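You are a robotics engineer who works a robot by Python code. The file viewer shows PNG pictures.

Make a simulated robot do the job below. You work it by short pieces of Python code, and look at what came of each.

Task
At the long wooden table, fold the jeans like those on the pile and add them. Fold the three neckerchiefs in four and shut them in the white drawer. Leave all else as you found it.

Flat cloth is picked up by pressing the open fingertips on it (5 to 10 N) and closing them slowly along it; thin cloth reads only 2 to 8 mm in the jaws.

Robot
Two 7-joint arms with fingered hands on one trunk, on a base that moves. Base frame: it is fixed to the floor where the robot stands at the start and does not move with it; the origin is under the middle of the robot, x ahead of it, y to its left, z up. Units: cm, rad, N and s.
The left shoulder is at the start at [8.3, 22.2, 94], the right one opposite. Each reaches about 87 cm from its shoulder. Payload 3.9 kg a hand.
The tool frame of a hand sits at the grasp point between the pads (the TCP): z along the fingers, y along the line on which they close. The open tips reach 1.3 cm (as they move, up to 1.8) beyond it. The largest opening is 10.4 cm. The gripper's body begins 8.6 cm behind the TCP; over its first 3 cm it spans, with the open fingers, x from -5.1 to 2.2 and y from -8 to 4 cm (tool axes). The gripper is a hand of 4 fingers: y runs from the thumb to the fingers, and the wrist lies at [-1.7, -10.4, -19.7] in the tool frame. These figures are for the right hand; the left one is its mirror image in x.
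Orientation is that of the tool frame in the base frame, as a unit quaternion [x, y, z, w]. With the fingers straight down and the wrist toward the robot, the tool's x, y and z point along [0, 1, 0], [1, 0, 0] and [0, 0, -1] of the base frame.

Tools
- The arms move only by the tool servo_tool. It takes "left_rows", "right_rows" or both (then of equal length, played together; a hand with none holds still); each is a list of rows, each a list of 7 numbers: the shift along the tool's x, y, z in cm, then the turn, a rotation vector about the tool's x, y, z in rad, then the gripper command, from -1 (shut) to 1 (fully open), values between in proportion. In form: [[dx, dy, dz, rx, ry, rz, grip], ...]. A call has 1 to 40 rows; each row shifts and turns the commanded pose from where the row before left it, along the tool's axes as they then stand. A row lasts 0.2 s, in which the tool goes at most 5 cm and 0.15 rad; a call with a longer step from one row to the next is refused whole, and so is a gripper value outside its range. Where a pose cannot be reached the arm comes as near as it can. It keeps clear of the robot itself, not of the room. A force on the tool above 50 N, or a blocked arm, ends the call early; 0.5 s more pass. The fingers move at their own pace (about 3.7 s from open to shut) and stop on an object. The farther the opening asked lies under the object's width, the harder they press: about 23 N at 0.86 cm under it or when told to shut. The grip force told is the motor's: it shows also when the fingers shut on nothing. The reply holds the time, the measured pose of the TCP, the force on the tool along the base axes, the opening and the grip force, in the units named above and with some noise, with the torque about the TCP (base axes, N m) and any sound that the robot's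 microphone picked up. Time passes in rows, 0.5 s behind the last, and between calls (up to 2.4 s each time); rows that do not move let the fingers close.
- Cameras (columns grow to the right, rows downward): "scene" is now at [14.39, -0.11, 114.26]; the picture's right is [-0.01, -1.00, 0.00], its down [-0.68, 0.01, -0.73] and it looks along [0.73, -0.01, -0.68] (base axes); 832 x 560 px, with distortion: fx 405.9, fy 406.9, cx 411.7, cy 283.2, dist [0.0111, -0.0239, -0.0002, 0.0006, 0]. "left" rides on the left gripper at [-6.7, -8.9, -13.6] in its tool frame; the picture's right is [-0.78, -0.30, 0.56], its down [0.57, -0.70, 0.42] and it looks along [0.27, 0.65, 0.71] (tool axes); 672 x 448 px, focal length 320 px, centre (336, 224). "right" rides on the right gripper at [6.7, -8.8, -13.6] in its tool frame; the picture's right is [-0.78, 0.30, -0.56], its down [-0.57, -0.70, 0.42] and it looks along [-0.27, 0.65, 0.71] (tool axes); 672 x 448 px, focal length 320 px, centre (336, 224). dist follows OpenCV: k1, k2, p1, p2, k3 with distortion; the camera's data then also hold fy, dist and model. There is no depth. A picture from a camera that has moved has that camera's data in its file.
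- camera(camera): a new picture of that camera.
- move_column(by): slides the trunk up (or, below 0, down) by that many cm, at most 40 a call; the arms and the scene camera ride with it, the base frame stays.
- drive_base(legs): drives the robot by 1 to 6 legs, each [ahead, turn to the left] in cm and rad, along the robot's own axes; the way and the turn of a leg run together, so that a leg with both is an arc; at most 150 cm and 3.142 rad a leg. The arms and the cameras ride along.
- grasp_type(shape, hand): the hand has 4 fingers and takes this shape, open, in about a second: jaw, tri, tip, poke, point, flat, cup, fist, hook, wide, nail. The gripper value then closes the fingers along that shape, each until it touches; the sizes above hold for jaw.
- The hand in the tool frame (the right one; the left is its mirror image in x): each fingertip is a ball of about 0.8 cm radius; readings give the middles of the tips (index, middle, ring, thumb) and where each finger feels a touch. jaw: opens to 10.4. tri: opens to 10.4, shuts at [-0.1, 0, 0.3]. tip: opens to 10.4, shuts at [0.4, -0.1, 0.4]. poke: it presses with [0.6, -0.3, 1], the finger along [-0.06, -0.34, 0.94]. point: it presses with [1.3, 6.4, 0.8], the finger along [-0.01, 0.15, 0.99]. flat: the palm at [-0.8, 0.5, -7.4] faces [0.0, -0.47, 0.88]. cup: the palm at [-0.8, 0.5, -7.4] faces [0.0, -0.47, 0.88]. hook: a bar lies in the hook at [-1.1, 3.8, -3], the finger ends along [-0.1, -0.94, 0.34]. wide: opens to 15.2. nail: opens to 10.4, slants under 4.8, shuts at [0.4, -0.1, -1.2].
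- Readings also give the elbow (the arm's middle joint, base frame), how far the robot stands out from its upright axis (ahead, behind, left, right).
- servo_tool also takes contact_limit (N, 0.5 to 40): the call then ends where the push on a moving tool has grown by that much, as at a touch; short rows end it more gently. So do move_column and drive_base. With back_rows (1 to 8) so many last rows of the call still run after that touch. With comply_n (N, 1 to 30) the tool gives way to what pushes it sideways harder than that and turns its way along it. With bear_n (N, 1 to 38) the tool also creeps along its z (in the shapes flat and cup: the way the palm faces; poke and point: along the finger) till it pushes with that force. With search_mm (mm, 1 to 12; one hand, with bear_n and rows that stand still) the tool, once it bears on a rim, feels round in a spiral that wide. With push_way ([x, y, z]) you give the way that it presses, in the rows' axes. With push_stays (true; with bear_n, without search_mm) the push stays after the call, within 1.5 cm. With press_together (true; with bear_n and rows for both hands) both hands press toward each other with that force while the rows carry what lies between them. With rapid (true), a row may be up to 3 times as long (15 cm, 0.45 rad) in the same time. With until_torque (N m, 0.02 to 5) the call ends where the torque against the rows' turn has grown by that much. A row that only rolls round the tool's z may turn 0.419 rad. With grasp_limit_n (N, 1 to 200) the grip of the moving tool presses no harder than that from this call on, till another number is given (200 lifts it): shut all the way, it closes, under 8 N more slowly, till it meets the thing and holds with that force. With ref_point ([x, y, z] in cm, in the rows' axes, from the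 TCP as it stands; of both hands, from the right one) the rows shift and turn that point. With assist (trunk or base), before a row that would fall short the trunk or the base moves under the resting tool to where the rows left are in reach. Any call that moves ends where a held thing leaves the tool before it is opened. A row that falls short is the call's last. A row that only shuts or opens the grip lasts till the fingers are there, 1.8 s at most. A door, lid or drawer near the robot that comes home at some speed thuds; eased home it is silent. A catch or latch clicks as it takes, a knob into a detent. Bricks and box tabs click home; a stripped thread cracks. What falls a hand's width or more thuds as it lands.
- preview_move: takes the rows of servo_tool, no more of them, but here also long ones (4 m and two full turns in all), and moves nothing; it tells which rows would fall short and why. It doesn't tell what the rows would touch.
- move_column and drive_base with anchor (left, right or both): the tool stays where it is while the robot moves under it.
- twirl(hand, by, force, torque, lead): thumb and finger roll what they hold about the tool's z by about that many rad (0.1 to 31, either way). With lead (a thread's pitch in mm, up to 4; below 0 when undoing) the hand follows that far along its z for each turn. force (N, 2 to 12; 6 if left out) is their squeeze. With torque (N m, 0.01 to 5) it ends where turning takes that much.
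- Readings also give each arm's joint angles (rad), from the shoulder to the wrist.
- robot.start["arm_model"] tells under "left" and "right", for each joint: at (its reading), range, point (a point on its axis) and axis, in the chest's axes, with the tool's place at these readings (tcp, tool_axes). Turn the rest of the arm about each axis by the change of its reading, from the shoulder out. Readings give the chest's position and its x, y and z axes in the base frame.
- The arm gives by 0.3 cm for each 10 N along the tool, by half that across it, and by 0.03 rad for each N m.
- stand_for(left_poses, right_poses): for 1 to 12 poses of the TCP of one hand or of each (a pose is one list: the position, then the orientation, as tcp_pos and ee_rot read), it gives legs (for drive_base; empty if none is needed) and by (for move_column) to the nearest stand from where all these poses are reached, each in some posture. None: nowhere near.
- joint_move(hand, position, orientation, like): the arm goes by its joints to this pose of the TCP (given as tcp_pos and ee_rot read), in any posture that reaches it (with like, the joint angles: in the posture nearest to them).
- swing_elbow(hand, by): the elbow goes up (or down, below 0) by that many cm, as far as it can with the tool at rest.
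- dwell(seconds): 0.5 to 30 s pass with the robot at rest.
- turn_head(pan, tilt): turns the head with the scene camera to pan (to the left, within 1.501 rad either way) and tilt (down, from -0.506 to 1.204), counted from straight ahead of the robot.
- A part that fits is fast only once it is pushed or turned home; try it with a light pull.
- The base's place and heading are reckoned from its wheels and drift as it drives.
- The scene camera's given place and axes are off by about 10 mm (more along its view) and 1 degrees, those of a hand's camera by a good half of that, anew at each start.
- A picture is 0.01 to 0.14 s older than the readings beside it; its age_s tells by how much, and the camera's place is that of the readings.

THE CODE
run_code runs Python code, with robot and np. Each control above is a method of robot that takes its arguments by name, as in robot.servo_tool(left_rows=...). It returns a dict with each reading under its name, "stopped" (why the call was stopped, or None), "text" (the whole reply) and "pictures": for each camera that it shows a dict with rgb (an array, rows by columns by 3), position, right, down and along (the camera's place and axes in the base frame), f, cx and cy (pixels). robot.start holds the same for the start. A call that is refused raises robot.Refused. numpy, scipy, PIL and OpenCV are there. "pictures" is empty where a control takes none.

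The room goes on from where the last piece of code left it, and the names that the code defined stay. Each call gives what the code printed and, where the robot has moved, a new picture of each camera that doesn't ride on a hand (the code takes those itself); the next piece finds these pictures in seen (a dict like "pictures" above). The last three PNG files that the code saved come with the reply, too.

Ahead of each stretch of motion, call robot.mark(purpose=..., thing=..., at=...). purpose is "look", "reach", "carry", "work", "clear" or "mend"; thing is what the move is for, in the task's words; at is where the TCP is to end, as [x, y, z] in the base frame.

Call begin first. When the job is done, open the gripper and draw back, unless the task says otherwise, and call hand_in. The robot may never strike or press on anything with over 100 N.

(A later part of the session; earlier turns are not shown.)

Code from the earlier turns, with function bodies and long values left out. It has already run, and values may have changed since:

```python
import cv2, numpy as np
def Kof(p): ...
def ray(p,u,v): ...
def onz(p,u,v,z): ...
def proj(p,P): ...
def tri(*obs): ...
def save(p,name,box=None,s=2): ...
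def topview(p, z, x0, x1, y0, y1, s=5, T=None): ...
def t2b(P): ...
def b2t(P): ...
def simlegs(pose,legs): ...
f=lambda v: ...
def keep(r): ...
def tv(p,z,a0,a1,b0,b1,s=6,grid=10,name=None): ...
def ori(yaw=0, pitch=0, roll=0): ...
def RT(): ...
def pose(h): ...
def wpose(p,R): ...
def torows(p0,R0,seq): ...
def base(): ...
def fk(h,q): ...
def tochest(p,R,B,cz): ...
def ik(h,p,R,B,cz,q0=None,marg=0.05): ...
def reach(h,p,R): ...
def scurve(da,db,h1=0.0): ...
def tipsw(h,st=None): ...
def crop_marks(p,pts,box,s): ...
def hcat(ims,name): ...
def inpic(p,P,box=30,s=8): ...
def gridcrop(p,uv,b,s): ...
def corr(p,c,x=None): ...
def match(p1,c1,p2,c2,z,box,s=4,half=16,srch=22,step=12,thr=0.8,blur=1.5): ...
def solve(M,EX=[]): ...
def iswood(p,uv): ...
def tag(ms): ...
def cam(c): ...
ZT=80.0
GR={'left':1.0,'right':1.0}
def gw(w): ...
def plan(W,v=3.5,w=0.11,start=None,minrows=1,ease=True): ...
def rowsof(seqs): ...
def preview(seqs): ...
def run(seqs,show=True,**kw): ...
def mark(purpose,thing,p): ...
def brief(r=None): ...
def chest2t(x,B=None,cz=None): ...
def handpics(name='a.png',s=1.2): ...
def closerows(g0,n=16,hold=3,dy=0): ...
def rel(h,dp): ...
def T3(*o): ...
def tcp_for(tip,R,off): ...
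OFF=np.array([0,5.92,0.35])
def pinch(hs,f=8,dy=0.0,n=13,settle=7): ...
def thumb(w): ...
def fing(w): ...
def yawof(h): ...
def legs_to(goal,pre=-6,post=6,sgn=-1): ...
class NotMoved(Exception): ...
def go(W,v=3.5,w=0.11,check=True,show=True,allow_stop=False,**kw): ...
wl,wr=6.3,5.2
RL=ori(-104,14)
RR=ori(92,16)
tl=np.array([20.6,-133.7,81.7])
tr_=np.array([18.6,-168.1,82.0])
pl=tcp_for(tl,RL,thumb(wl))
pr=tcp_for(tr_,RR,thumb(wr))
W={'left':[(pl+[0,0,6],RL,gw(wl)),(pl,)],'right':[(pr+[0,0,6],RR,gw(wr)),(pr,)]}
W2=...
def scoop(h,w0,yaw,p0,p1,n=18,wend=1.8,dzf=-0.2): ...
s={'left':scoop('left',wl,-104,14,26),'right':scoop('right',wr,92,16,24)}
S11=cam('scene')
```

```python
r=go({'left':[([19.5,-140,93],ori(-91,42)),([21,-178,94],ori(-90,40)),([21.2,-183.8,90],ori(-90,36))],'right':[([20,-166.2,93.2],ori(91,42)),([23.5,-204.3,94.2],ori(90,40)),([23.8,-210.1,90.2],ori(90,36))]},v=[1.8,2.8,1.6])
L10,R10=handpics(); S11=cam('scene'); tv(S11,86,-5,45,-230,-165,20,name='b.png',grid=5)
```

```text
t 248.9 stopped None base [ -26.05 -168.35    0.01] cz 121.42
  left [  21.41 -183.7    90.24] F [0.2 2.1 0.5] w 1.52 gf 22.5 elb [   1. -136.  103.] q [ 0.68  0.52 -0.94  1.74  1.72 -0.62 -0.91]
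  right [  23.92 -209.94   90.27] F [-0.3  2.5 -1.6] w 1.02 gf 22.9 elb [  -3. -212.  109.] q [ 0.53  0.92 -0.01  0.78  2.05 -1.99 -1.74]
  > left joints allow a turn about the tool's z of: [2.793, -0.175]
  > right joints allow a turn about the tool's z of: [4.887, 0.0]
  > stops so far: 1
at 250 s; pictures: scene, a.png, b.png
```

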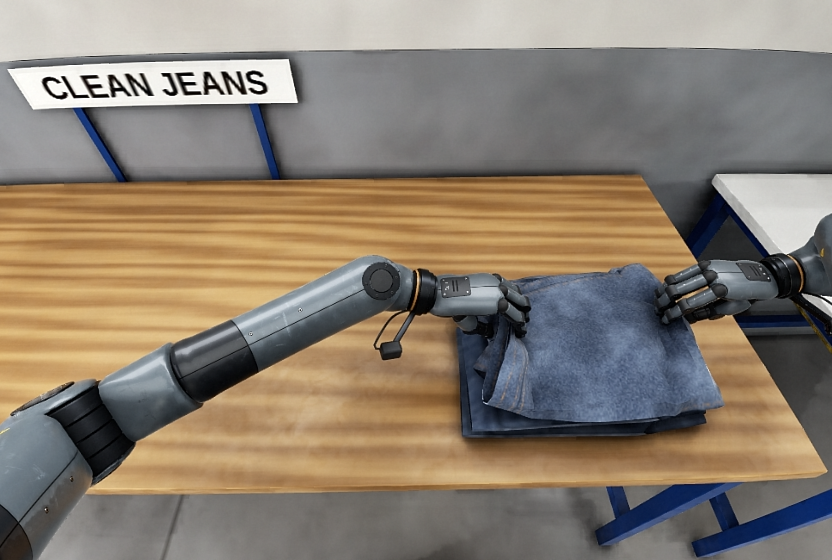

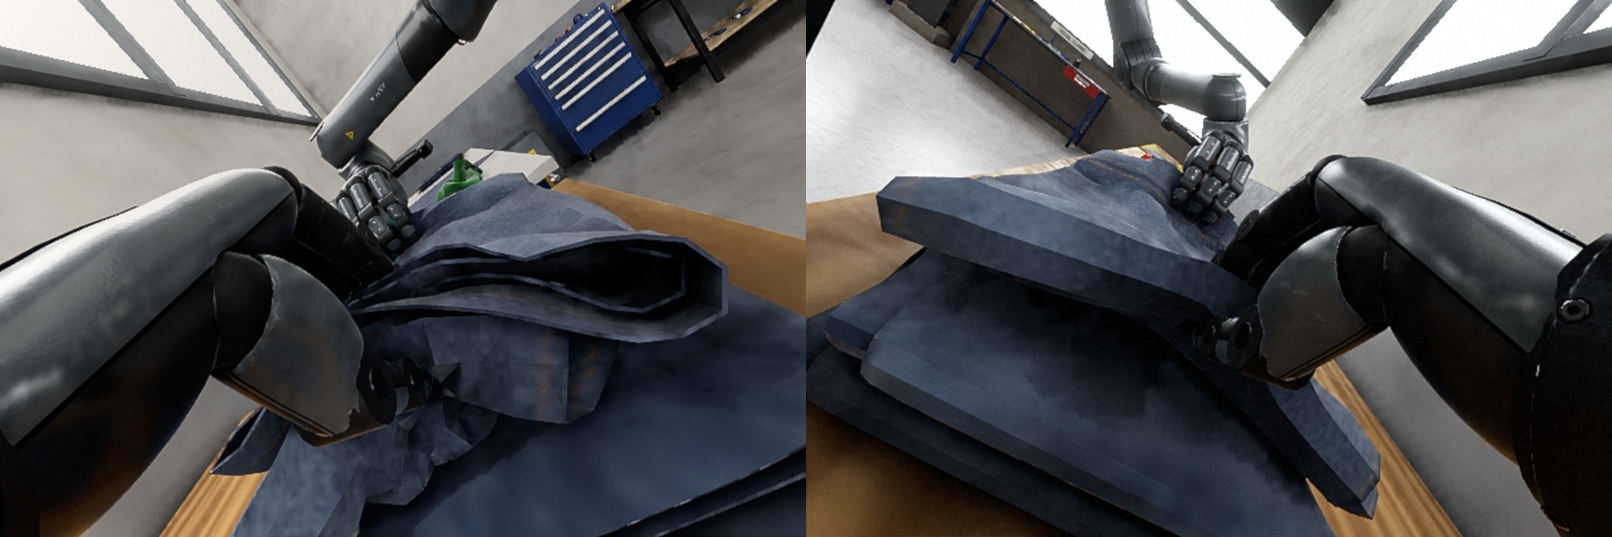

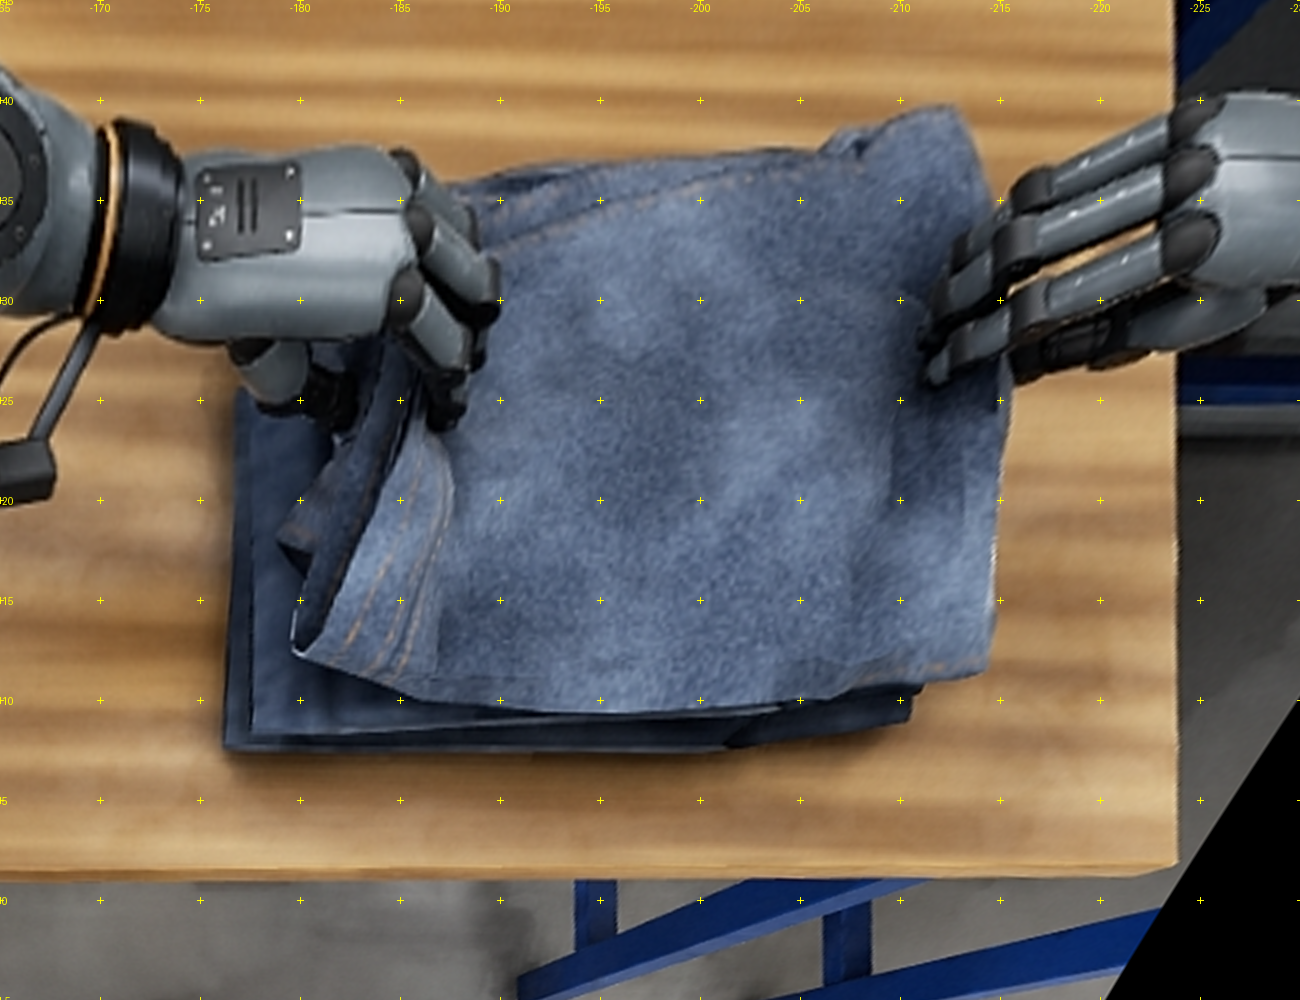

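```python
r=go({'left':[([20.9,-183.1,86.6],ori(-90,30))],'right':[([23.6,-209.6,86.8],ori(90,30))]},v=0.8,w=0.05,contact_limit=6)
print(b2t(tipsw('left')),b2t(tipsw('right')))
L10,R10=handpics(); S11=cam('scene'); tv(S11,87,-5,45,-230,-165,20,name='b.png',grid=5)
```

```text
t 253.9 stopped stopped in row 4 (left hand): the force on the tool changed by as much as was asked; the commanded pose now lies on the row's line, as far along as the tool got base [ -26.05 -168.35    0.01] cz 121.44
  left [  21.23 -183.42   88.97] F [0.6 2.1 3.1] w 1.52 gf 22.7 elb [   2. -136.  103.] q [ 0.71  0.53 -0.99  1.75  1.67 -0.6  -0.85]
  right [  23.78 -209.92   88.66] F [0.4 0.8 0.1] w 1.02 gf 23.3 elb [  -4. -212.  108.] q [ 0.48  0.92 -0.02  0.85  2.02 -1.93 -1.74]
  > left joints allow a turn about the tool's z of: [2.793, -0.175]
  > right joints allow a turn about the tool's z of: [4.712, -0.175]
  > stops so far: 1
  > stopped in row 4 (left hand): the force on the tool changed by as much as was asked; the commanded pose now lies on the row's line, as far along as the tool got
[[  20.51 -185.11   89.5 ]
 [  22.4  -185.09   89.56]
 [  24.23 -184.52   89.64]
 [  21.39 -182.22   87.94]] [[  23.02 -208.5    89.1 ]
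 [  24.88 -208.44   89.17]
 [  26.78 -209.06   89.14]
 [  23.78 -210.53   88.1 ]]
at 254 s; pictures: scene, a.png, b.png
```

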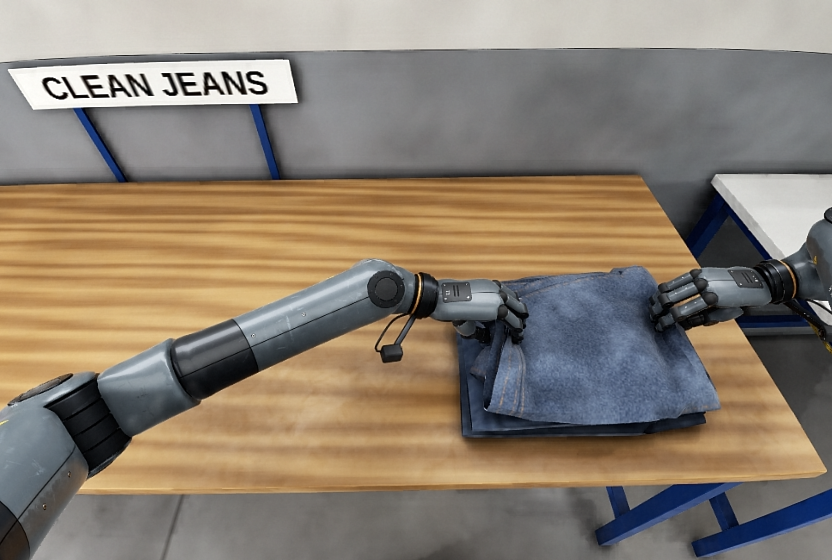

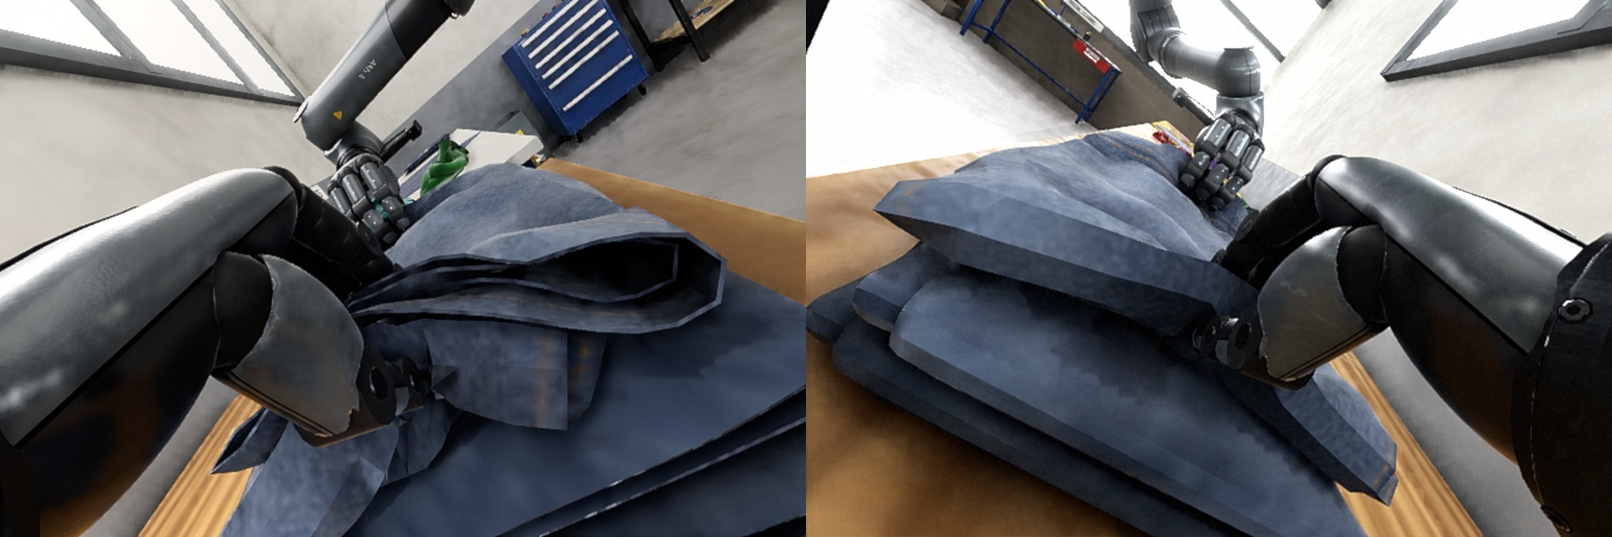

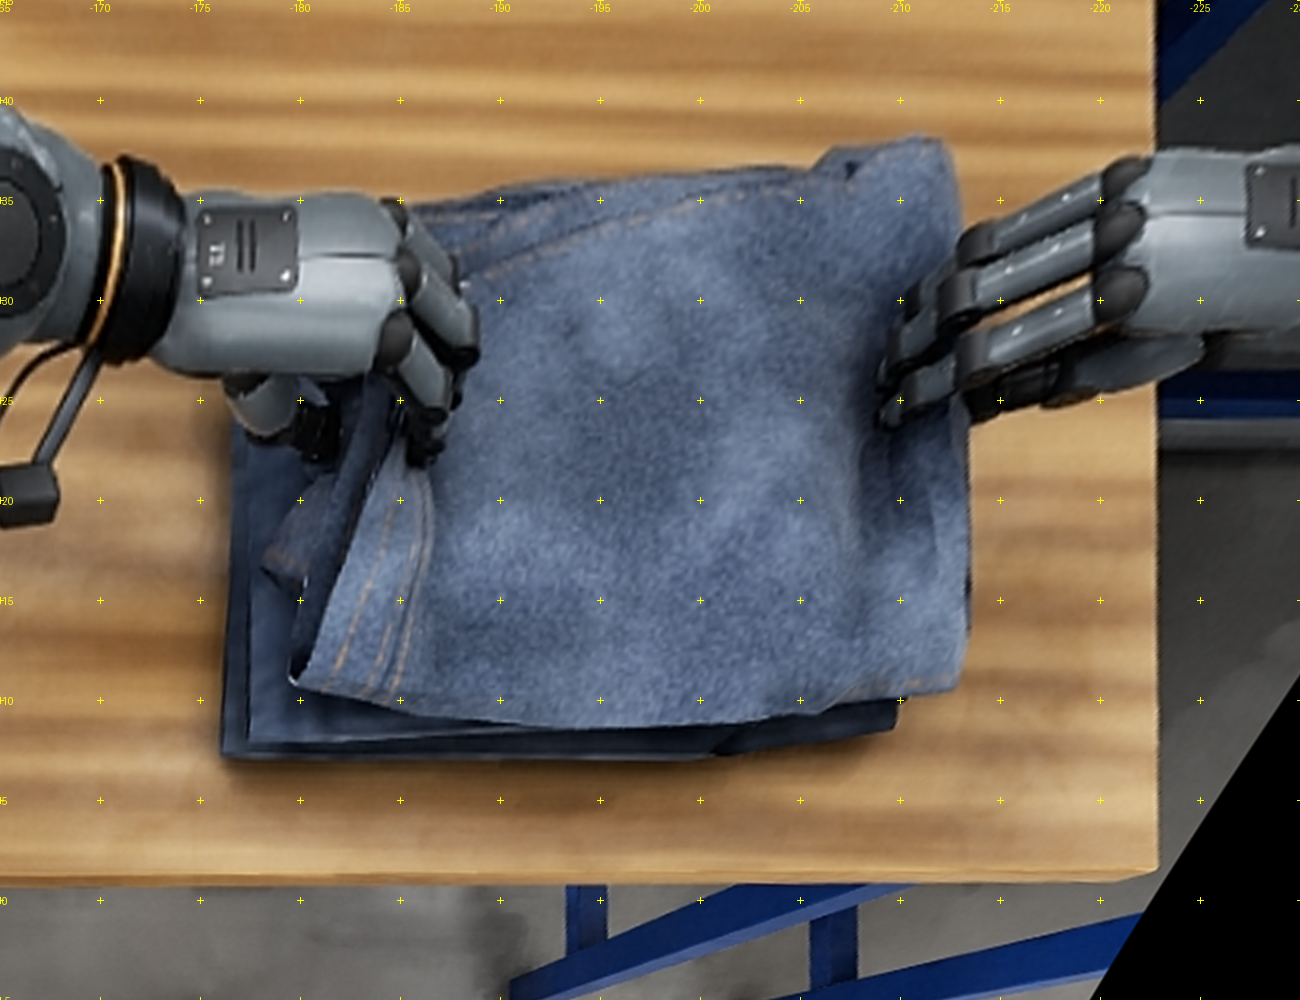

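```python
mark('clear','jeans',[22,-214,99])
def opening(h,yaw,out):
    F=b2t(tipsw(h))[:2].mean(0); R1=ori(yaw,28); R2=ori(yaw,14); R3=ori(yaw,8)
    return [(F+[0,0,-0.9]-R1.apply(fing(1.5)),R1,gw(1.2)),(F+[0,0.3*out,-1.0]-R2.apply(fing(6)),R2,gw(6)),(F+[0,2.5*out,0.5]-R2.apply(fing(6.5)),R2,gw(6.5)),(F+[0,4*out,6]-R3.apply(fing(6.5)),R3,gw(6.5))]
W={'left':opening('left',-90,1)+[([18,-160,97],ori(-85,5))],'right':opening('right',90,-1)+[([17,-216,99],ori(80,0))]}
r=go(W,v=[1,1,1,2.5,3.5],w=0.07)
L10,R10=handpics(); S11=cam('scene'); tv(S11,87,-5,45,-230,-165,20,name='b.png',grid=5)
```

```text
t 258.9 stopped None base [ -26.05 -168.35    0.01] cz 121.42
  left [  18.1  -160.23   97.  ] F [0.8 0.3 0.1] w 6.55 gf 0.0 elb [  -4. -121.  118.] q [ 0.78  1.26 -0.85  2.28  1.7  -0.92 -0.46]
  right [  17.08 -215.94   98.97] F [ 0.   0.1 -0.4] w 6.5 gf 0.0 elb [ -17. -219.  115.] q [-0.09  1.31  0.31  1.67  1.97 -1.66 -1.28]
  > left joints allow a turn about the tool's z of: [3.142, -1.92]
  > right joints allow a turn about the tool's z of: [3.84, -1.92]
  > stops so far: 1
at 259 s; pictures: scene, a.png, b.png
```

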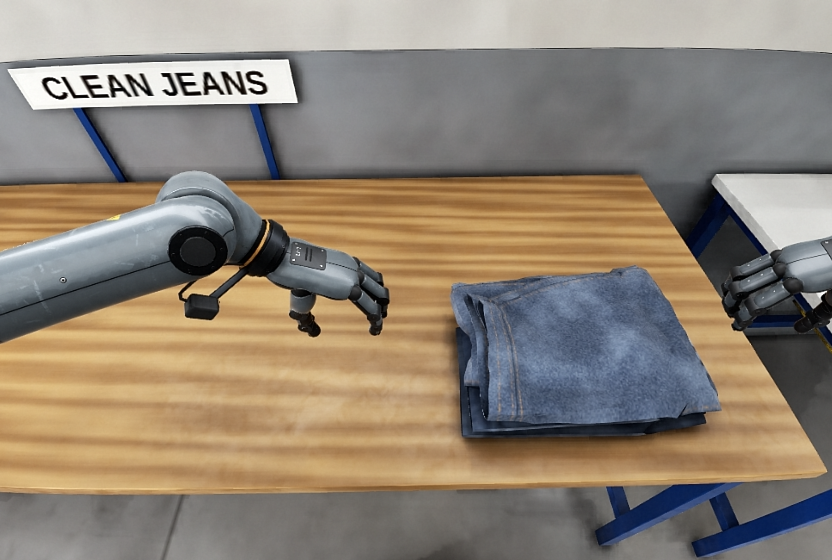

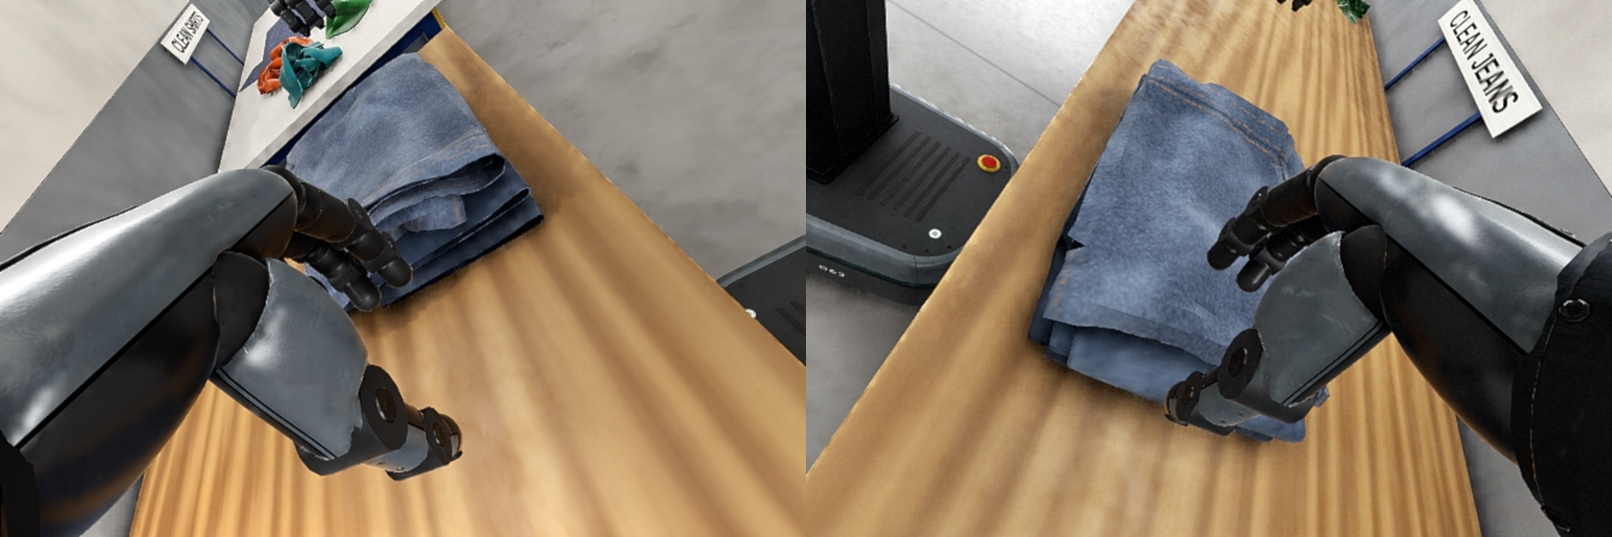

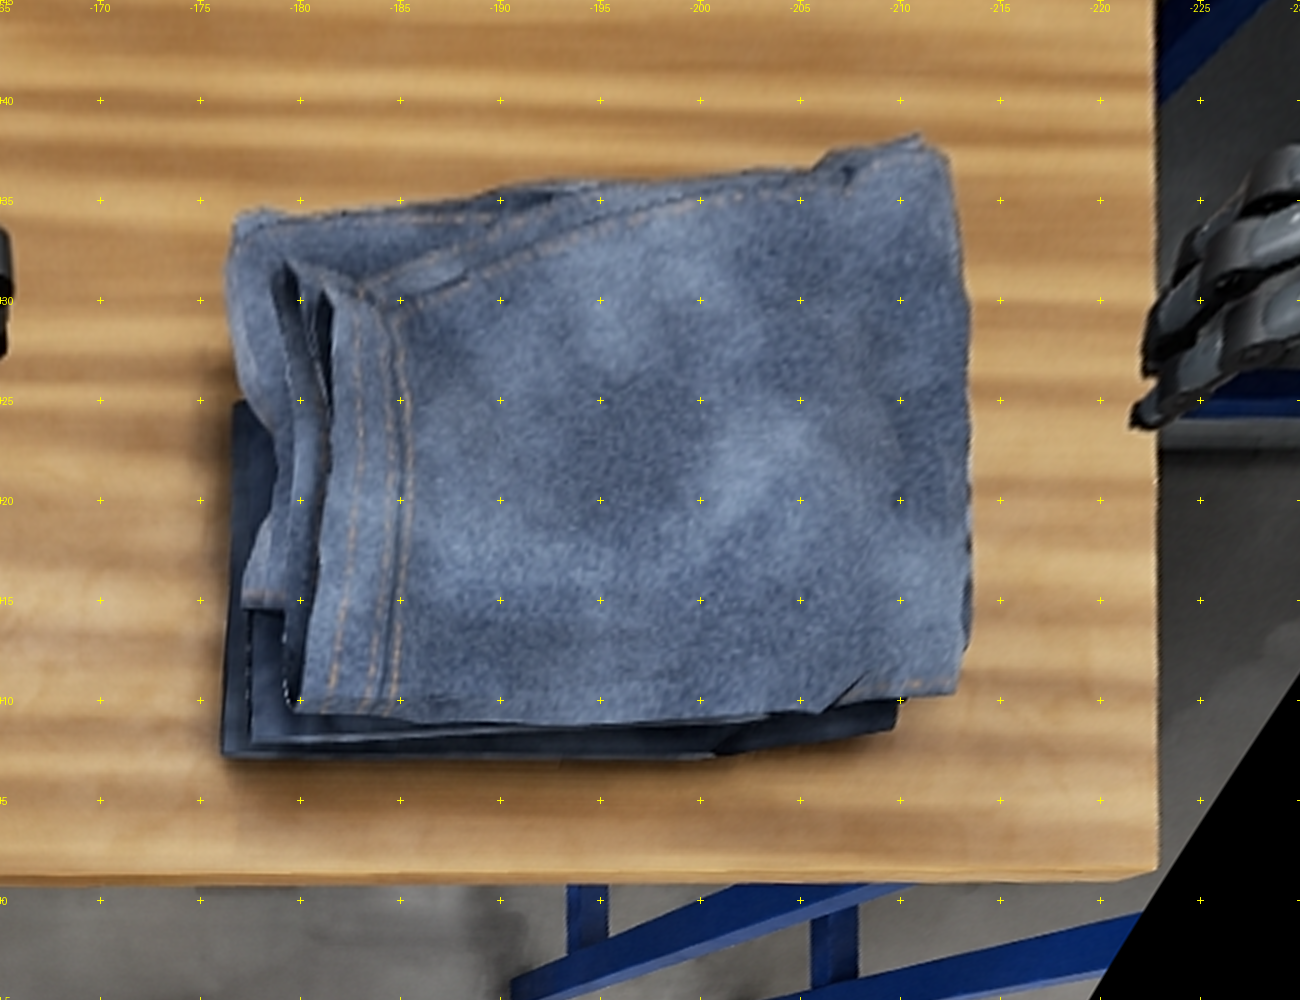

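```python
for z in (87,88.5,90):
    m=match(R10,'right',S11,'scene',z,(5,38,-216,-176),s=6,half=16,srch=10,step=14,thr=0.75)+match(L10,'left',S11,'scene',z,(5,38,-216,-176),s=6,half=16,srch=10,step=14,thr=0.75)
    pts=[b2t(tri((corr(q[0],q[1]),*q[2]),(corr(q[3],q[4]),*q[5]))[0]) for q in m]
    print(z,np.round(pts,1).tolist()[:40])
save(L10,'a.png',box=(230,30,480,280),s=5); save(R10,'b.png',box=(160,30,460,390),s=3.5)
```

```text
87 [[15.0, -190.4, 87.7], [15.1, -192.5, 87.5], [15.1, -194.8, 87.5], [12.8, -190.3, 87.6], [12.8, -192.5, 87.5], [12.8, -194.7, 87.4], [10.1, -192.7, 87.5], [15.2, -189.4, 87.3], [14.9, -190.5, 87.9], [14.8, -192.5, 88.0], [14.8, -194.8, 87.9], [12.7, -192.6, 88.0], [10.6, -194.5, 88.3]]
88.5 [[17.5, -189.7, 88.6], [17.5, -191.9, 88.5], [17.5, -194.1, 88.4], [15.1, -189.7, 88.6], [15.4, -190.9, 87.8], [26.5, -200.7, 88.7], [26.3, -202.5, 88.9], [24.3, -196.5, 88.6], [24.2, -198.6, 88.7], [24.1, -200.5, 88.8], [23.8, -202.0, 89.1], [22.0, -191.8, 88.7], [21.9, -194.1, 88.6], [19.6, -191.5, 88.8], [19.6, -193.9, 88.7], [19.5, -195.8, 88.9], [17.3, -191.6, 88.7], [17.3, -194.1, 88.6], [17.2, -196.1, 88.7], [15.1, -190.7, 87.9], [15.1, -192.9, 88.0], [12.9, -190.9, 88.0]]
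90 [[27.1, -205.2, 89.4], [24.8, -203.3, 89.2], [22.5, -201.1, 89.1], [22.1, -202.1, 89.7], [20.0, -198.4, 89.2], [14.9, -189.7, 89.9], [12.7, -188.5, 89.3], [12.4, -188.3, 90.5]]
at 259 s; pictures: a.png, b.png
```

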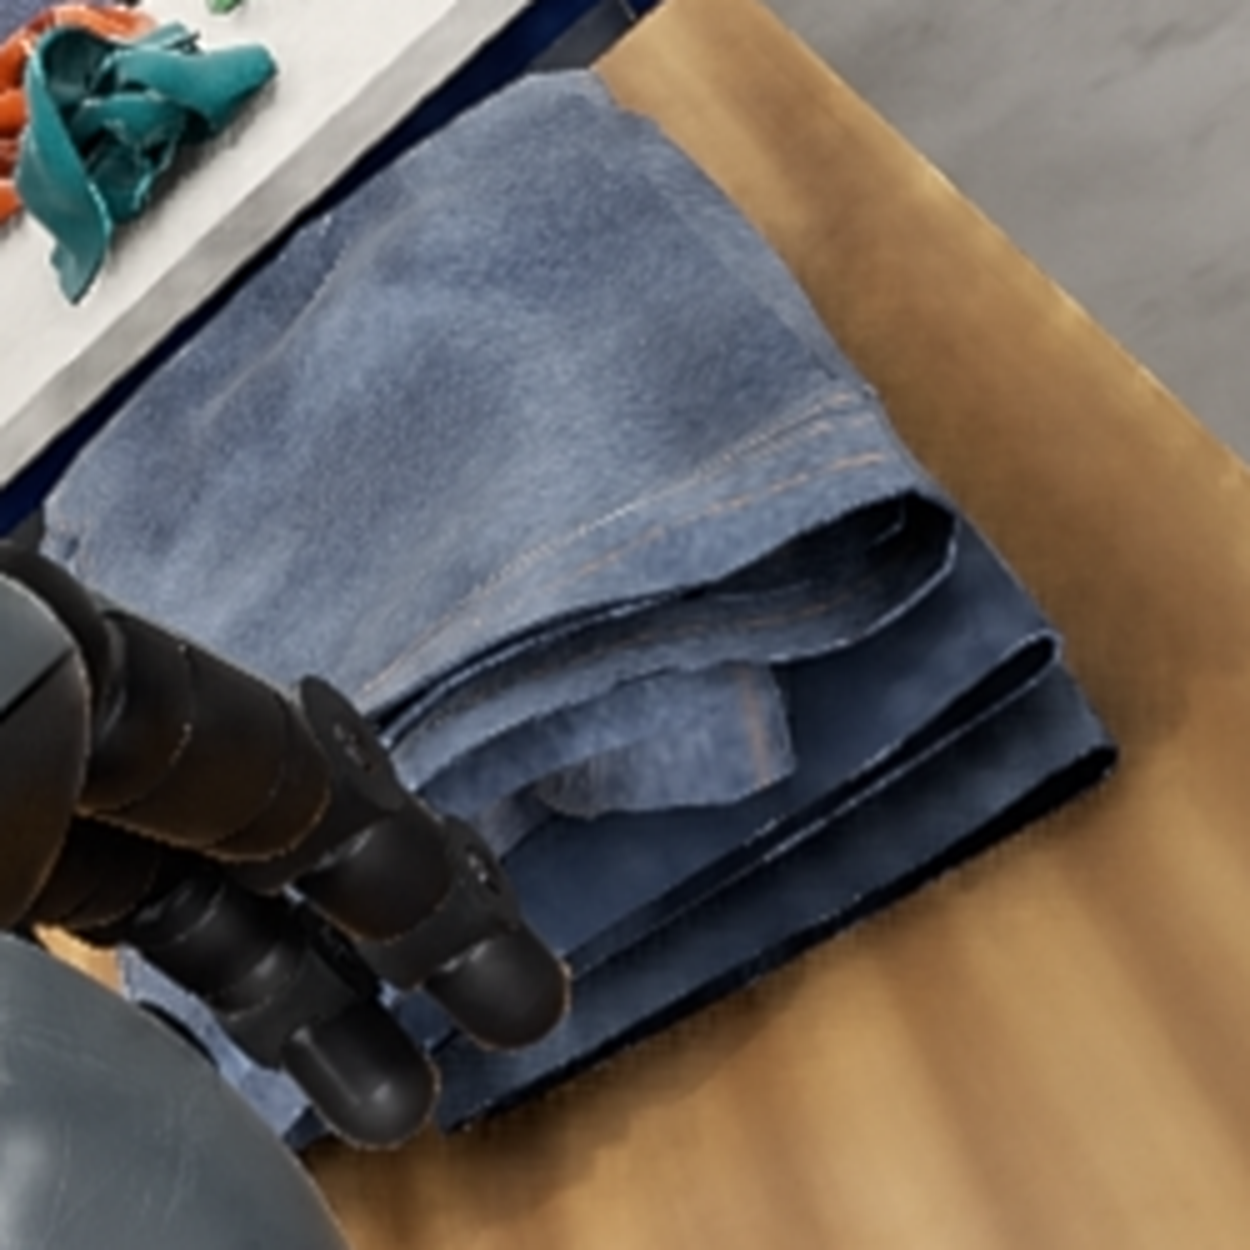

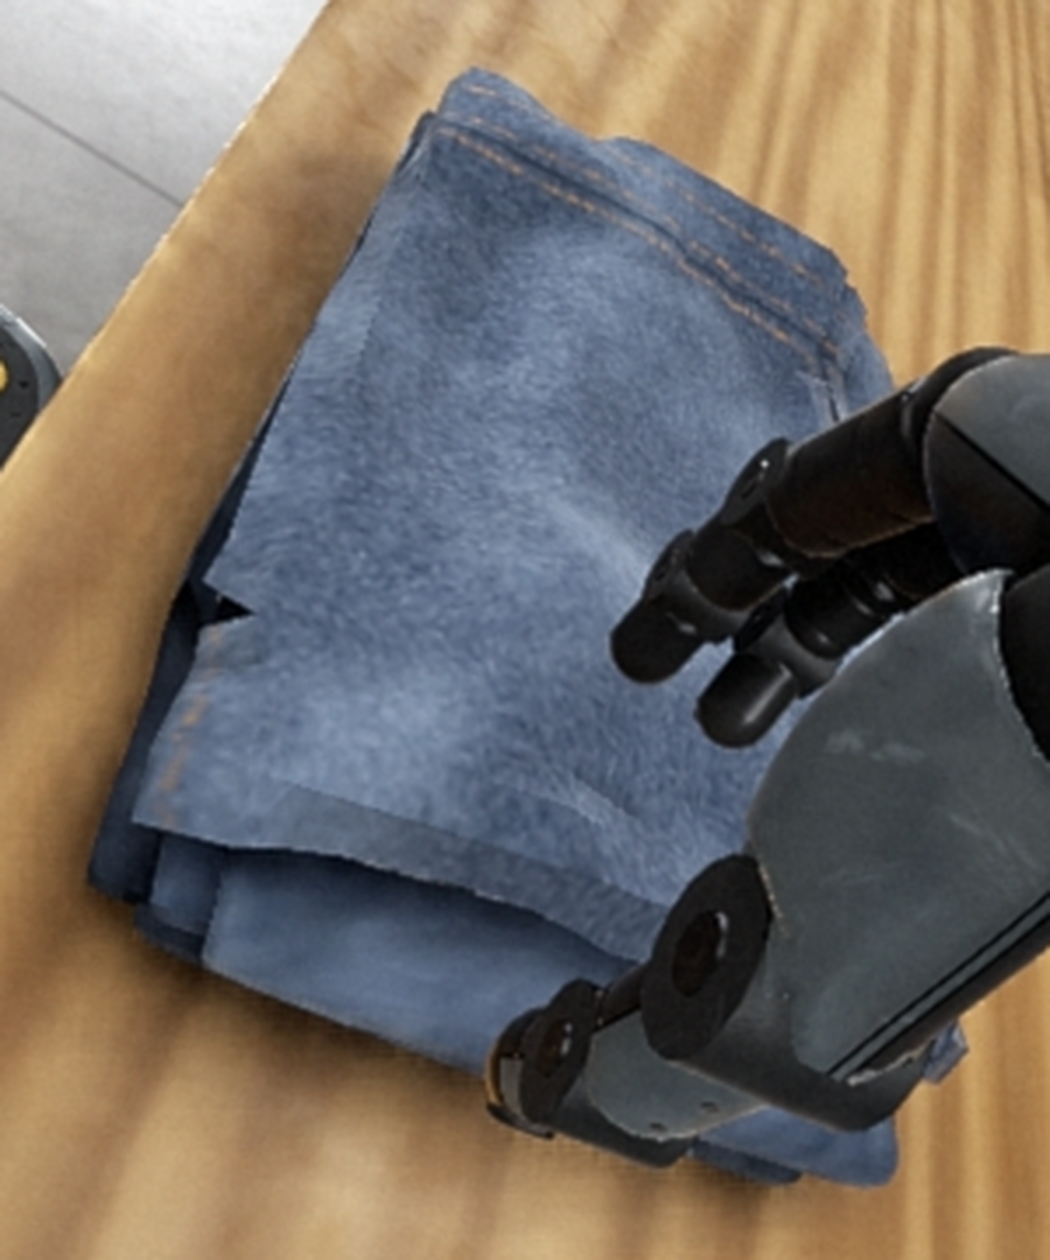

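```python
legs=legs_to([-30,-58,0],sgn=1); print(legs)
mark('reach','neckerchiefs',[14,-106,99])
r=keep(robot.drive_base(legs=legs)); brief()
S12=cam('scene'); tv(S12,ZT+1,-8,78,-120,5,12,name='b.png'); L12,R12=handpics()
```

```text
[[-6.0, 1.5974996482453454], [110.44747628930168, 0], [6.0, -1.6066996482453453]]
t 272.4 stopped None base [-26.94 -60.41   0.02] cz 121.43
  left [ 17.14 -51.76  96.96] F [ 0.3 -0.1 -0.2] w 6.55 gf 0.1 elb [ -5. -13. 117.] q [ 0.78  1.26 -0.85  2.28  1.7  -0.92 -0.46]
  right [  16.66 -107.51   99.03] F [ 0.1 -0.  -0.2] w 6.5 gf 0.0 elb [ -18. -111.  115.] q [-0.09  1.31  0.31  1.67  1.97 -1.66 -1.28]
  > stops so far: 1
at 272 s; pictures: scene, b.png, a.png
```

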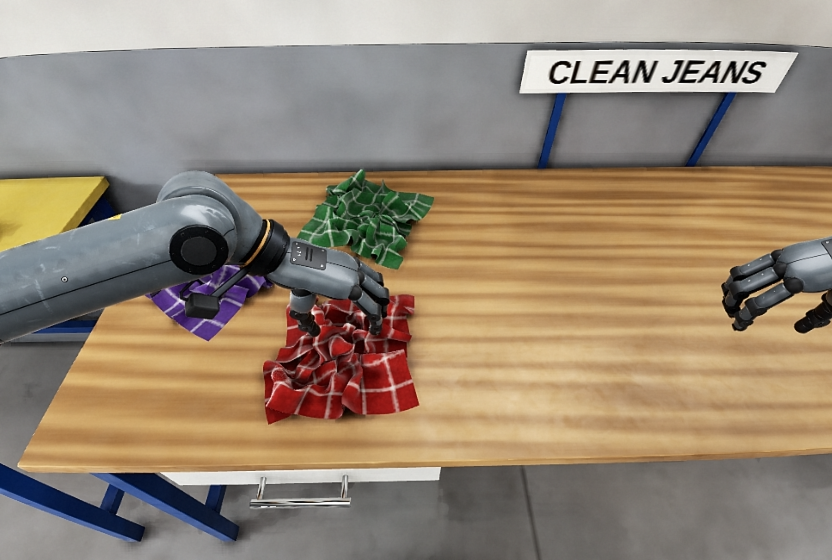

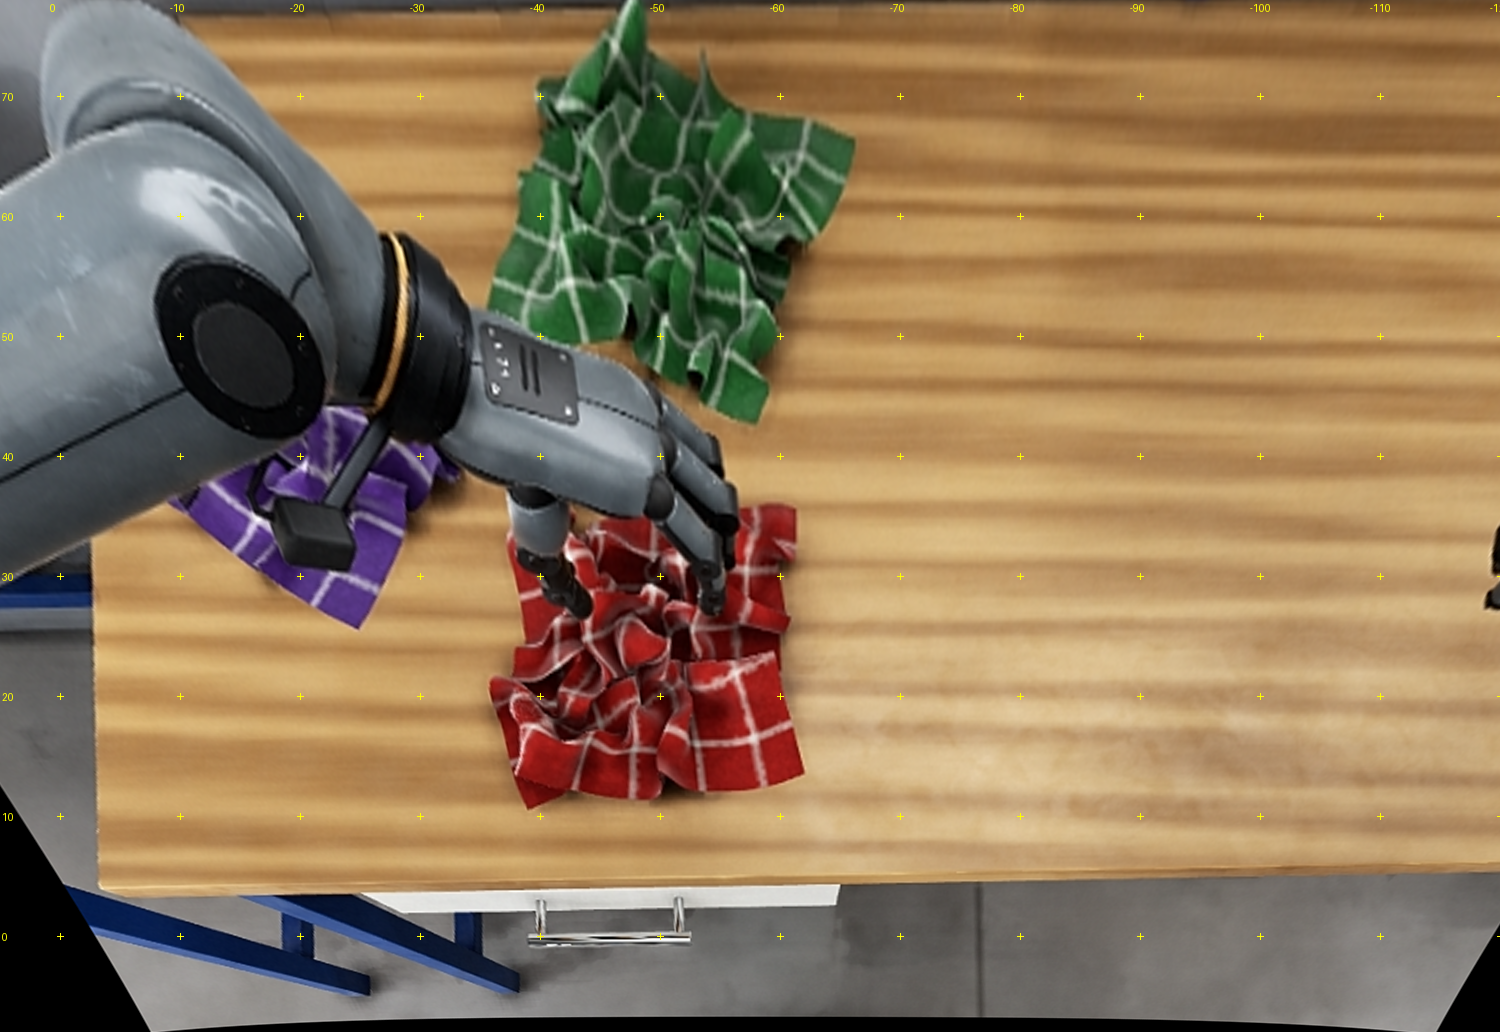

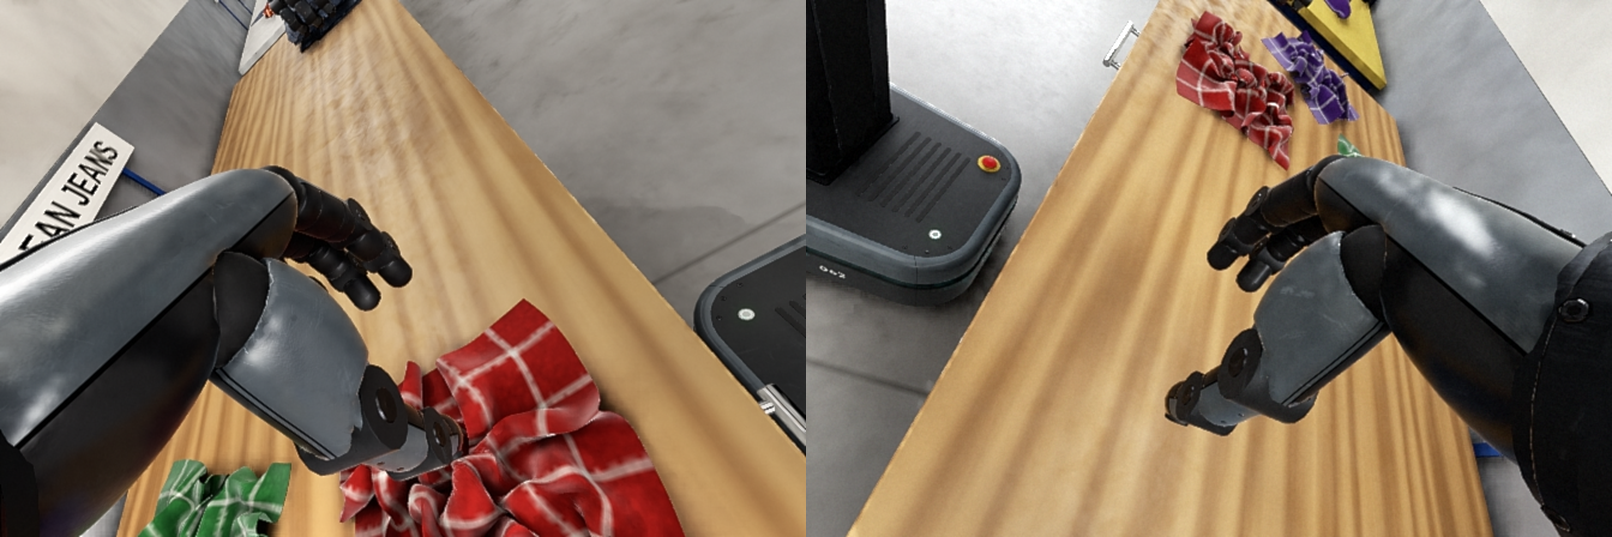

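```python
import inspect
print(OFF,GR)
brief()
S=cam('scene'); save(S,'s.png')
tv(S,81,0,80,-110,5,8,10,'t.png')
```

```text
[0.   5.92 0.35] {'left': 0.25, 'right': 0.25}
t 272.4 stopped None base [-26.94 -60.41   0.02] cz 121.43
  left [ 17.14 -51.76  96.96] F [ 0.3 -0.1 -0.2] w 6.55 gf 0.1 elb [ -5. -13. 117.] q [ 0.78  1.26 -0.85  2.28  1.7  -0.92 -0.46]
  right [  16.66 -107.51   99.03] F [ 0.1 -0.  -0.2] w 6.5 gf 0.0 elb [ -18. -111.  115.] q [-0.09  1.31  0.31  1.67  1.97 -1.66 -1.28]
  > stops so far: 1
at 272 s; pictures: s.png, t.png
```

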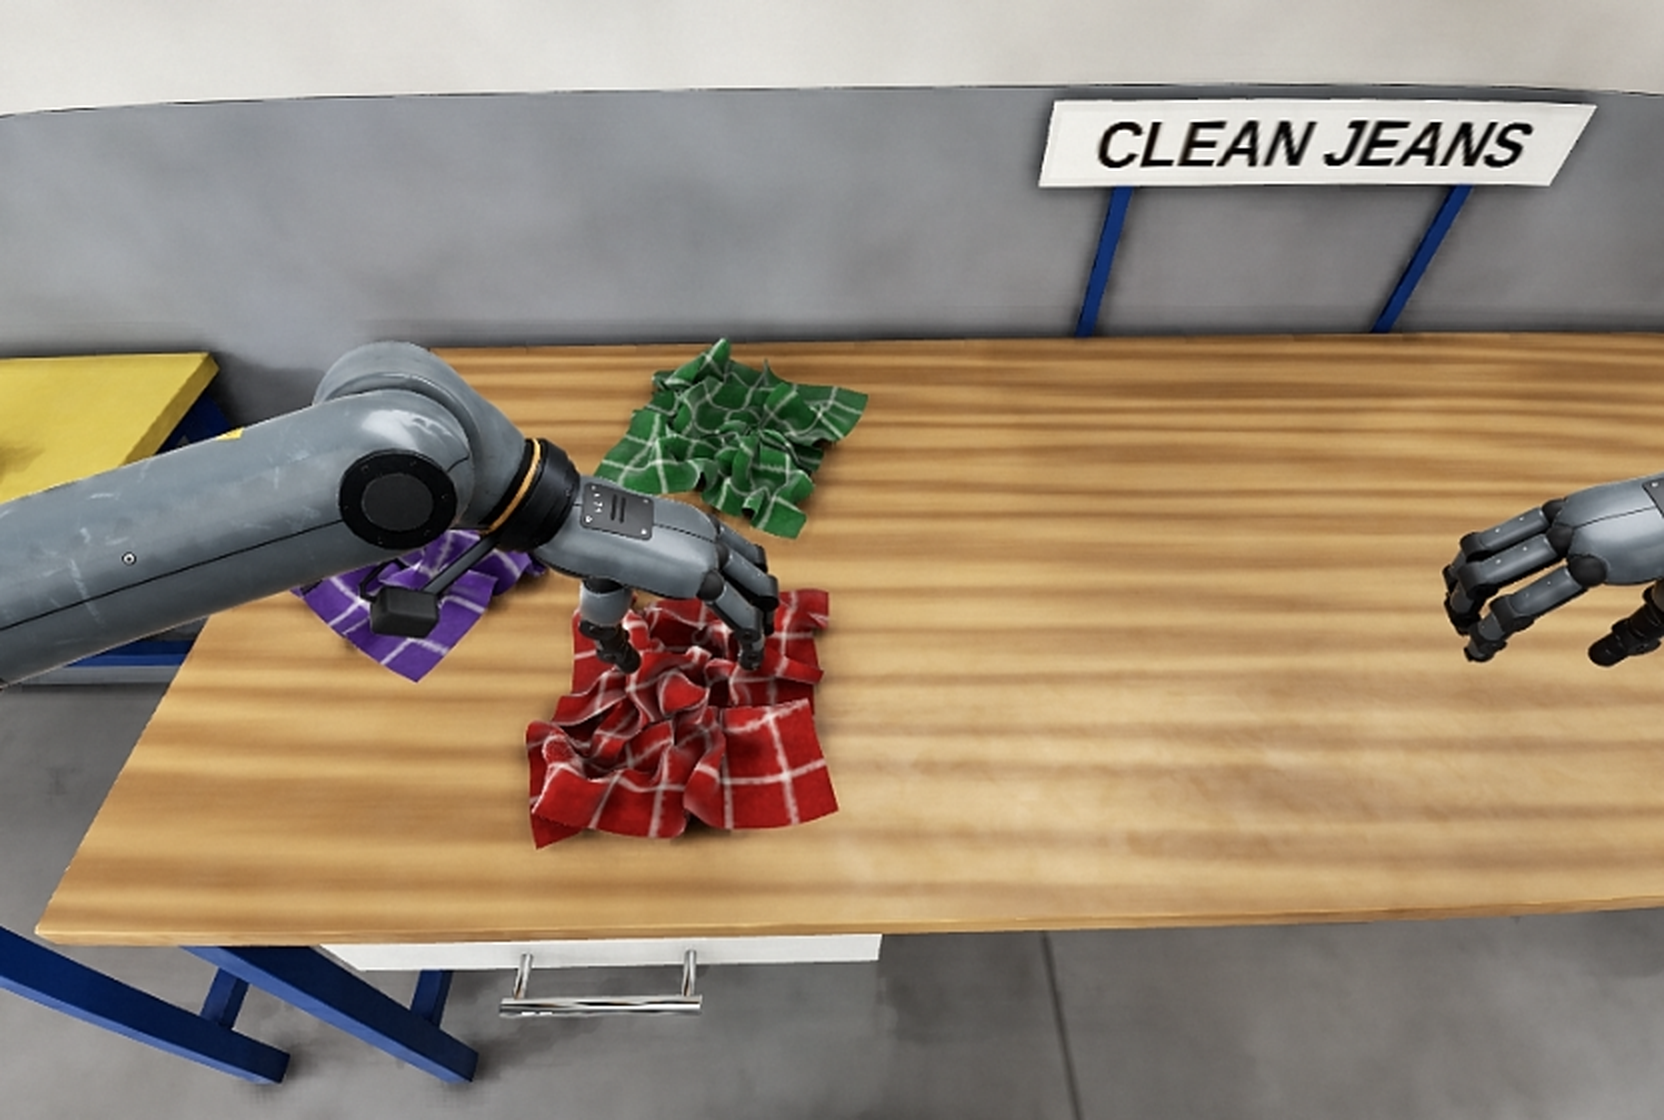

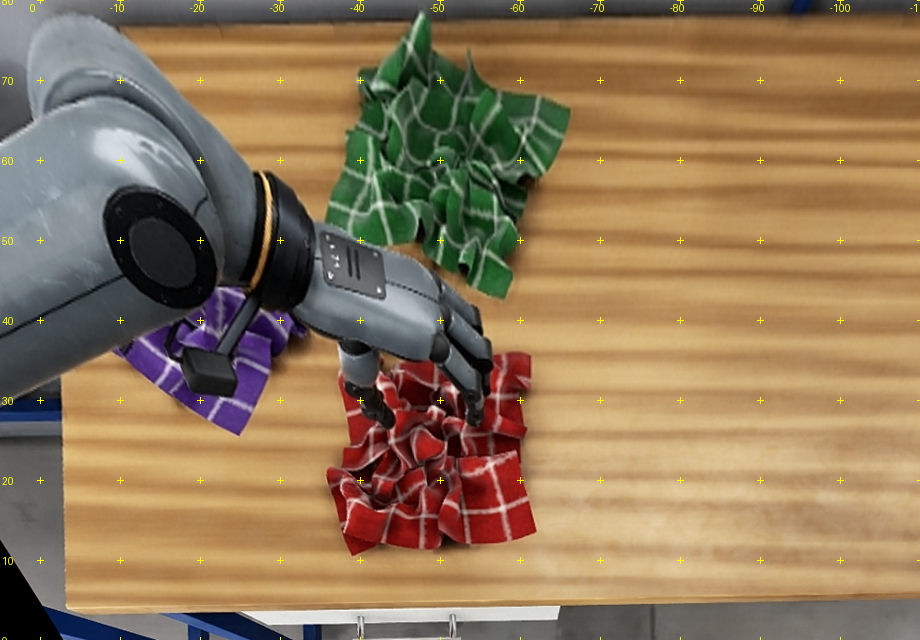

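```python
L,R=handpics('a.png',1.4)
save(S,'s.png',(240,270,440,440),6)
print(b2t(L['position']),b2t(R['position']),b2t(S['position']))
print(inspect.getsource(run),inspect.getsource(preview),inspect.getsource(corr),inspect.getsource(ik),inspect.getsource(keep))
```

```text
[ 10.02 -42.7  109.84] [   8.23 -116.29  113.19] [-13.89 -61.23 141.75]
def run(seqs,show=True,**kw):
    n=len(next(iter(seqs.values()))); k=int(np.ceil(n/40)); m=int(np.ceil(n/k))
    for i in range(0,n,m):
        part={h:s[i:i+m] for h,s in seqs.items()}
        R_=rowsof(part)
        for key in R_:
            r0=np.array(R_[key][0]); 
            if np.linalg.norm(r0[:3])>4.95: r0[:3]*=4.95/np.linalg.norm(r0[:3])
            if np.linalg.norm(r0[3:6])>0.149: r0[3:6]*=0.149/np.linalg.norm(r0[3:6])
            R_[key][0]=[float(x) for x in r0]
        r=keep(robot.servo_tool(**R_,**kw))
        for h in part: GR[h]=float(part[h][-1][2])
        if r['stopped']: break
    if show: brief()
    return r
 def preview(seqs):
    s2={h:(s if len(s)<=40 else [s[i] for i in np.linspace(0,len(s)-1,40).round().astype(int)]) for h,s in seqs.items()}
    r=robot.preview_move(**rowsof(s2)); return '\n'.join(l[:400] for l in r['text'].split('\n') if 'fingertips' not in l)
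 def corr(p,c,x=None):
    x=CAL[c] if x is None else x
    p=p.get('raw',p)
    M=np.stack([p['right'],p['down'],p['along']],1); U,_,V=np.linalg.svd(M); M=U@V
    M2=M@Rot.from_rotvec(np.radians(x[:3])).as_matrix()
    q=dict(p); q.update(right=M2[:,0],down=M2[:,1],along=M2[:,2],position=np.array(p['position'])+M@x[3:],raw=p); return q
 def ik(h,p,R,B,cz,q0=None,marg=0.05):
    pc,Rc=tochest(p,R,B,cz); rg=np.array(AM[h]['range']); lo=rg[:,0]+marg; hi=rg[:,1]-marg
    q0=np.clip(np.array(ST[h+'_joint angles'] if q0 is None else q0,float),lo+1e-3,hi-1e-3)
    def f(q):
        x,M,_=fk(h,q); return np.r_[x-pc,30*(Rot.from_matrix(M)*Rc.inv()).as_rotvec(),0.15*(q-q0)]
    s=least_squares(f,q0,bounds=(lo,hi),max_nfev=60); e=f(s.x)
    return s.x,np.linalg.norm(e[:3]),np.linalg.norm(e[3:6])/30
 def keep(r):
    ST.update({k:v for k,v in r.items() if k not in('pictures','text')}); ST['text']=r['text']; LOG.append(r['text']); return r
at 272 s; pictures: a.png, s.png
```

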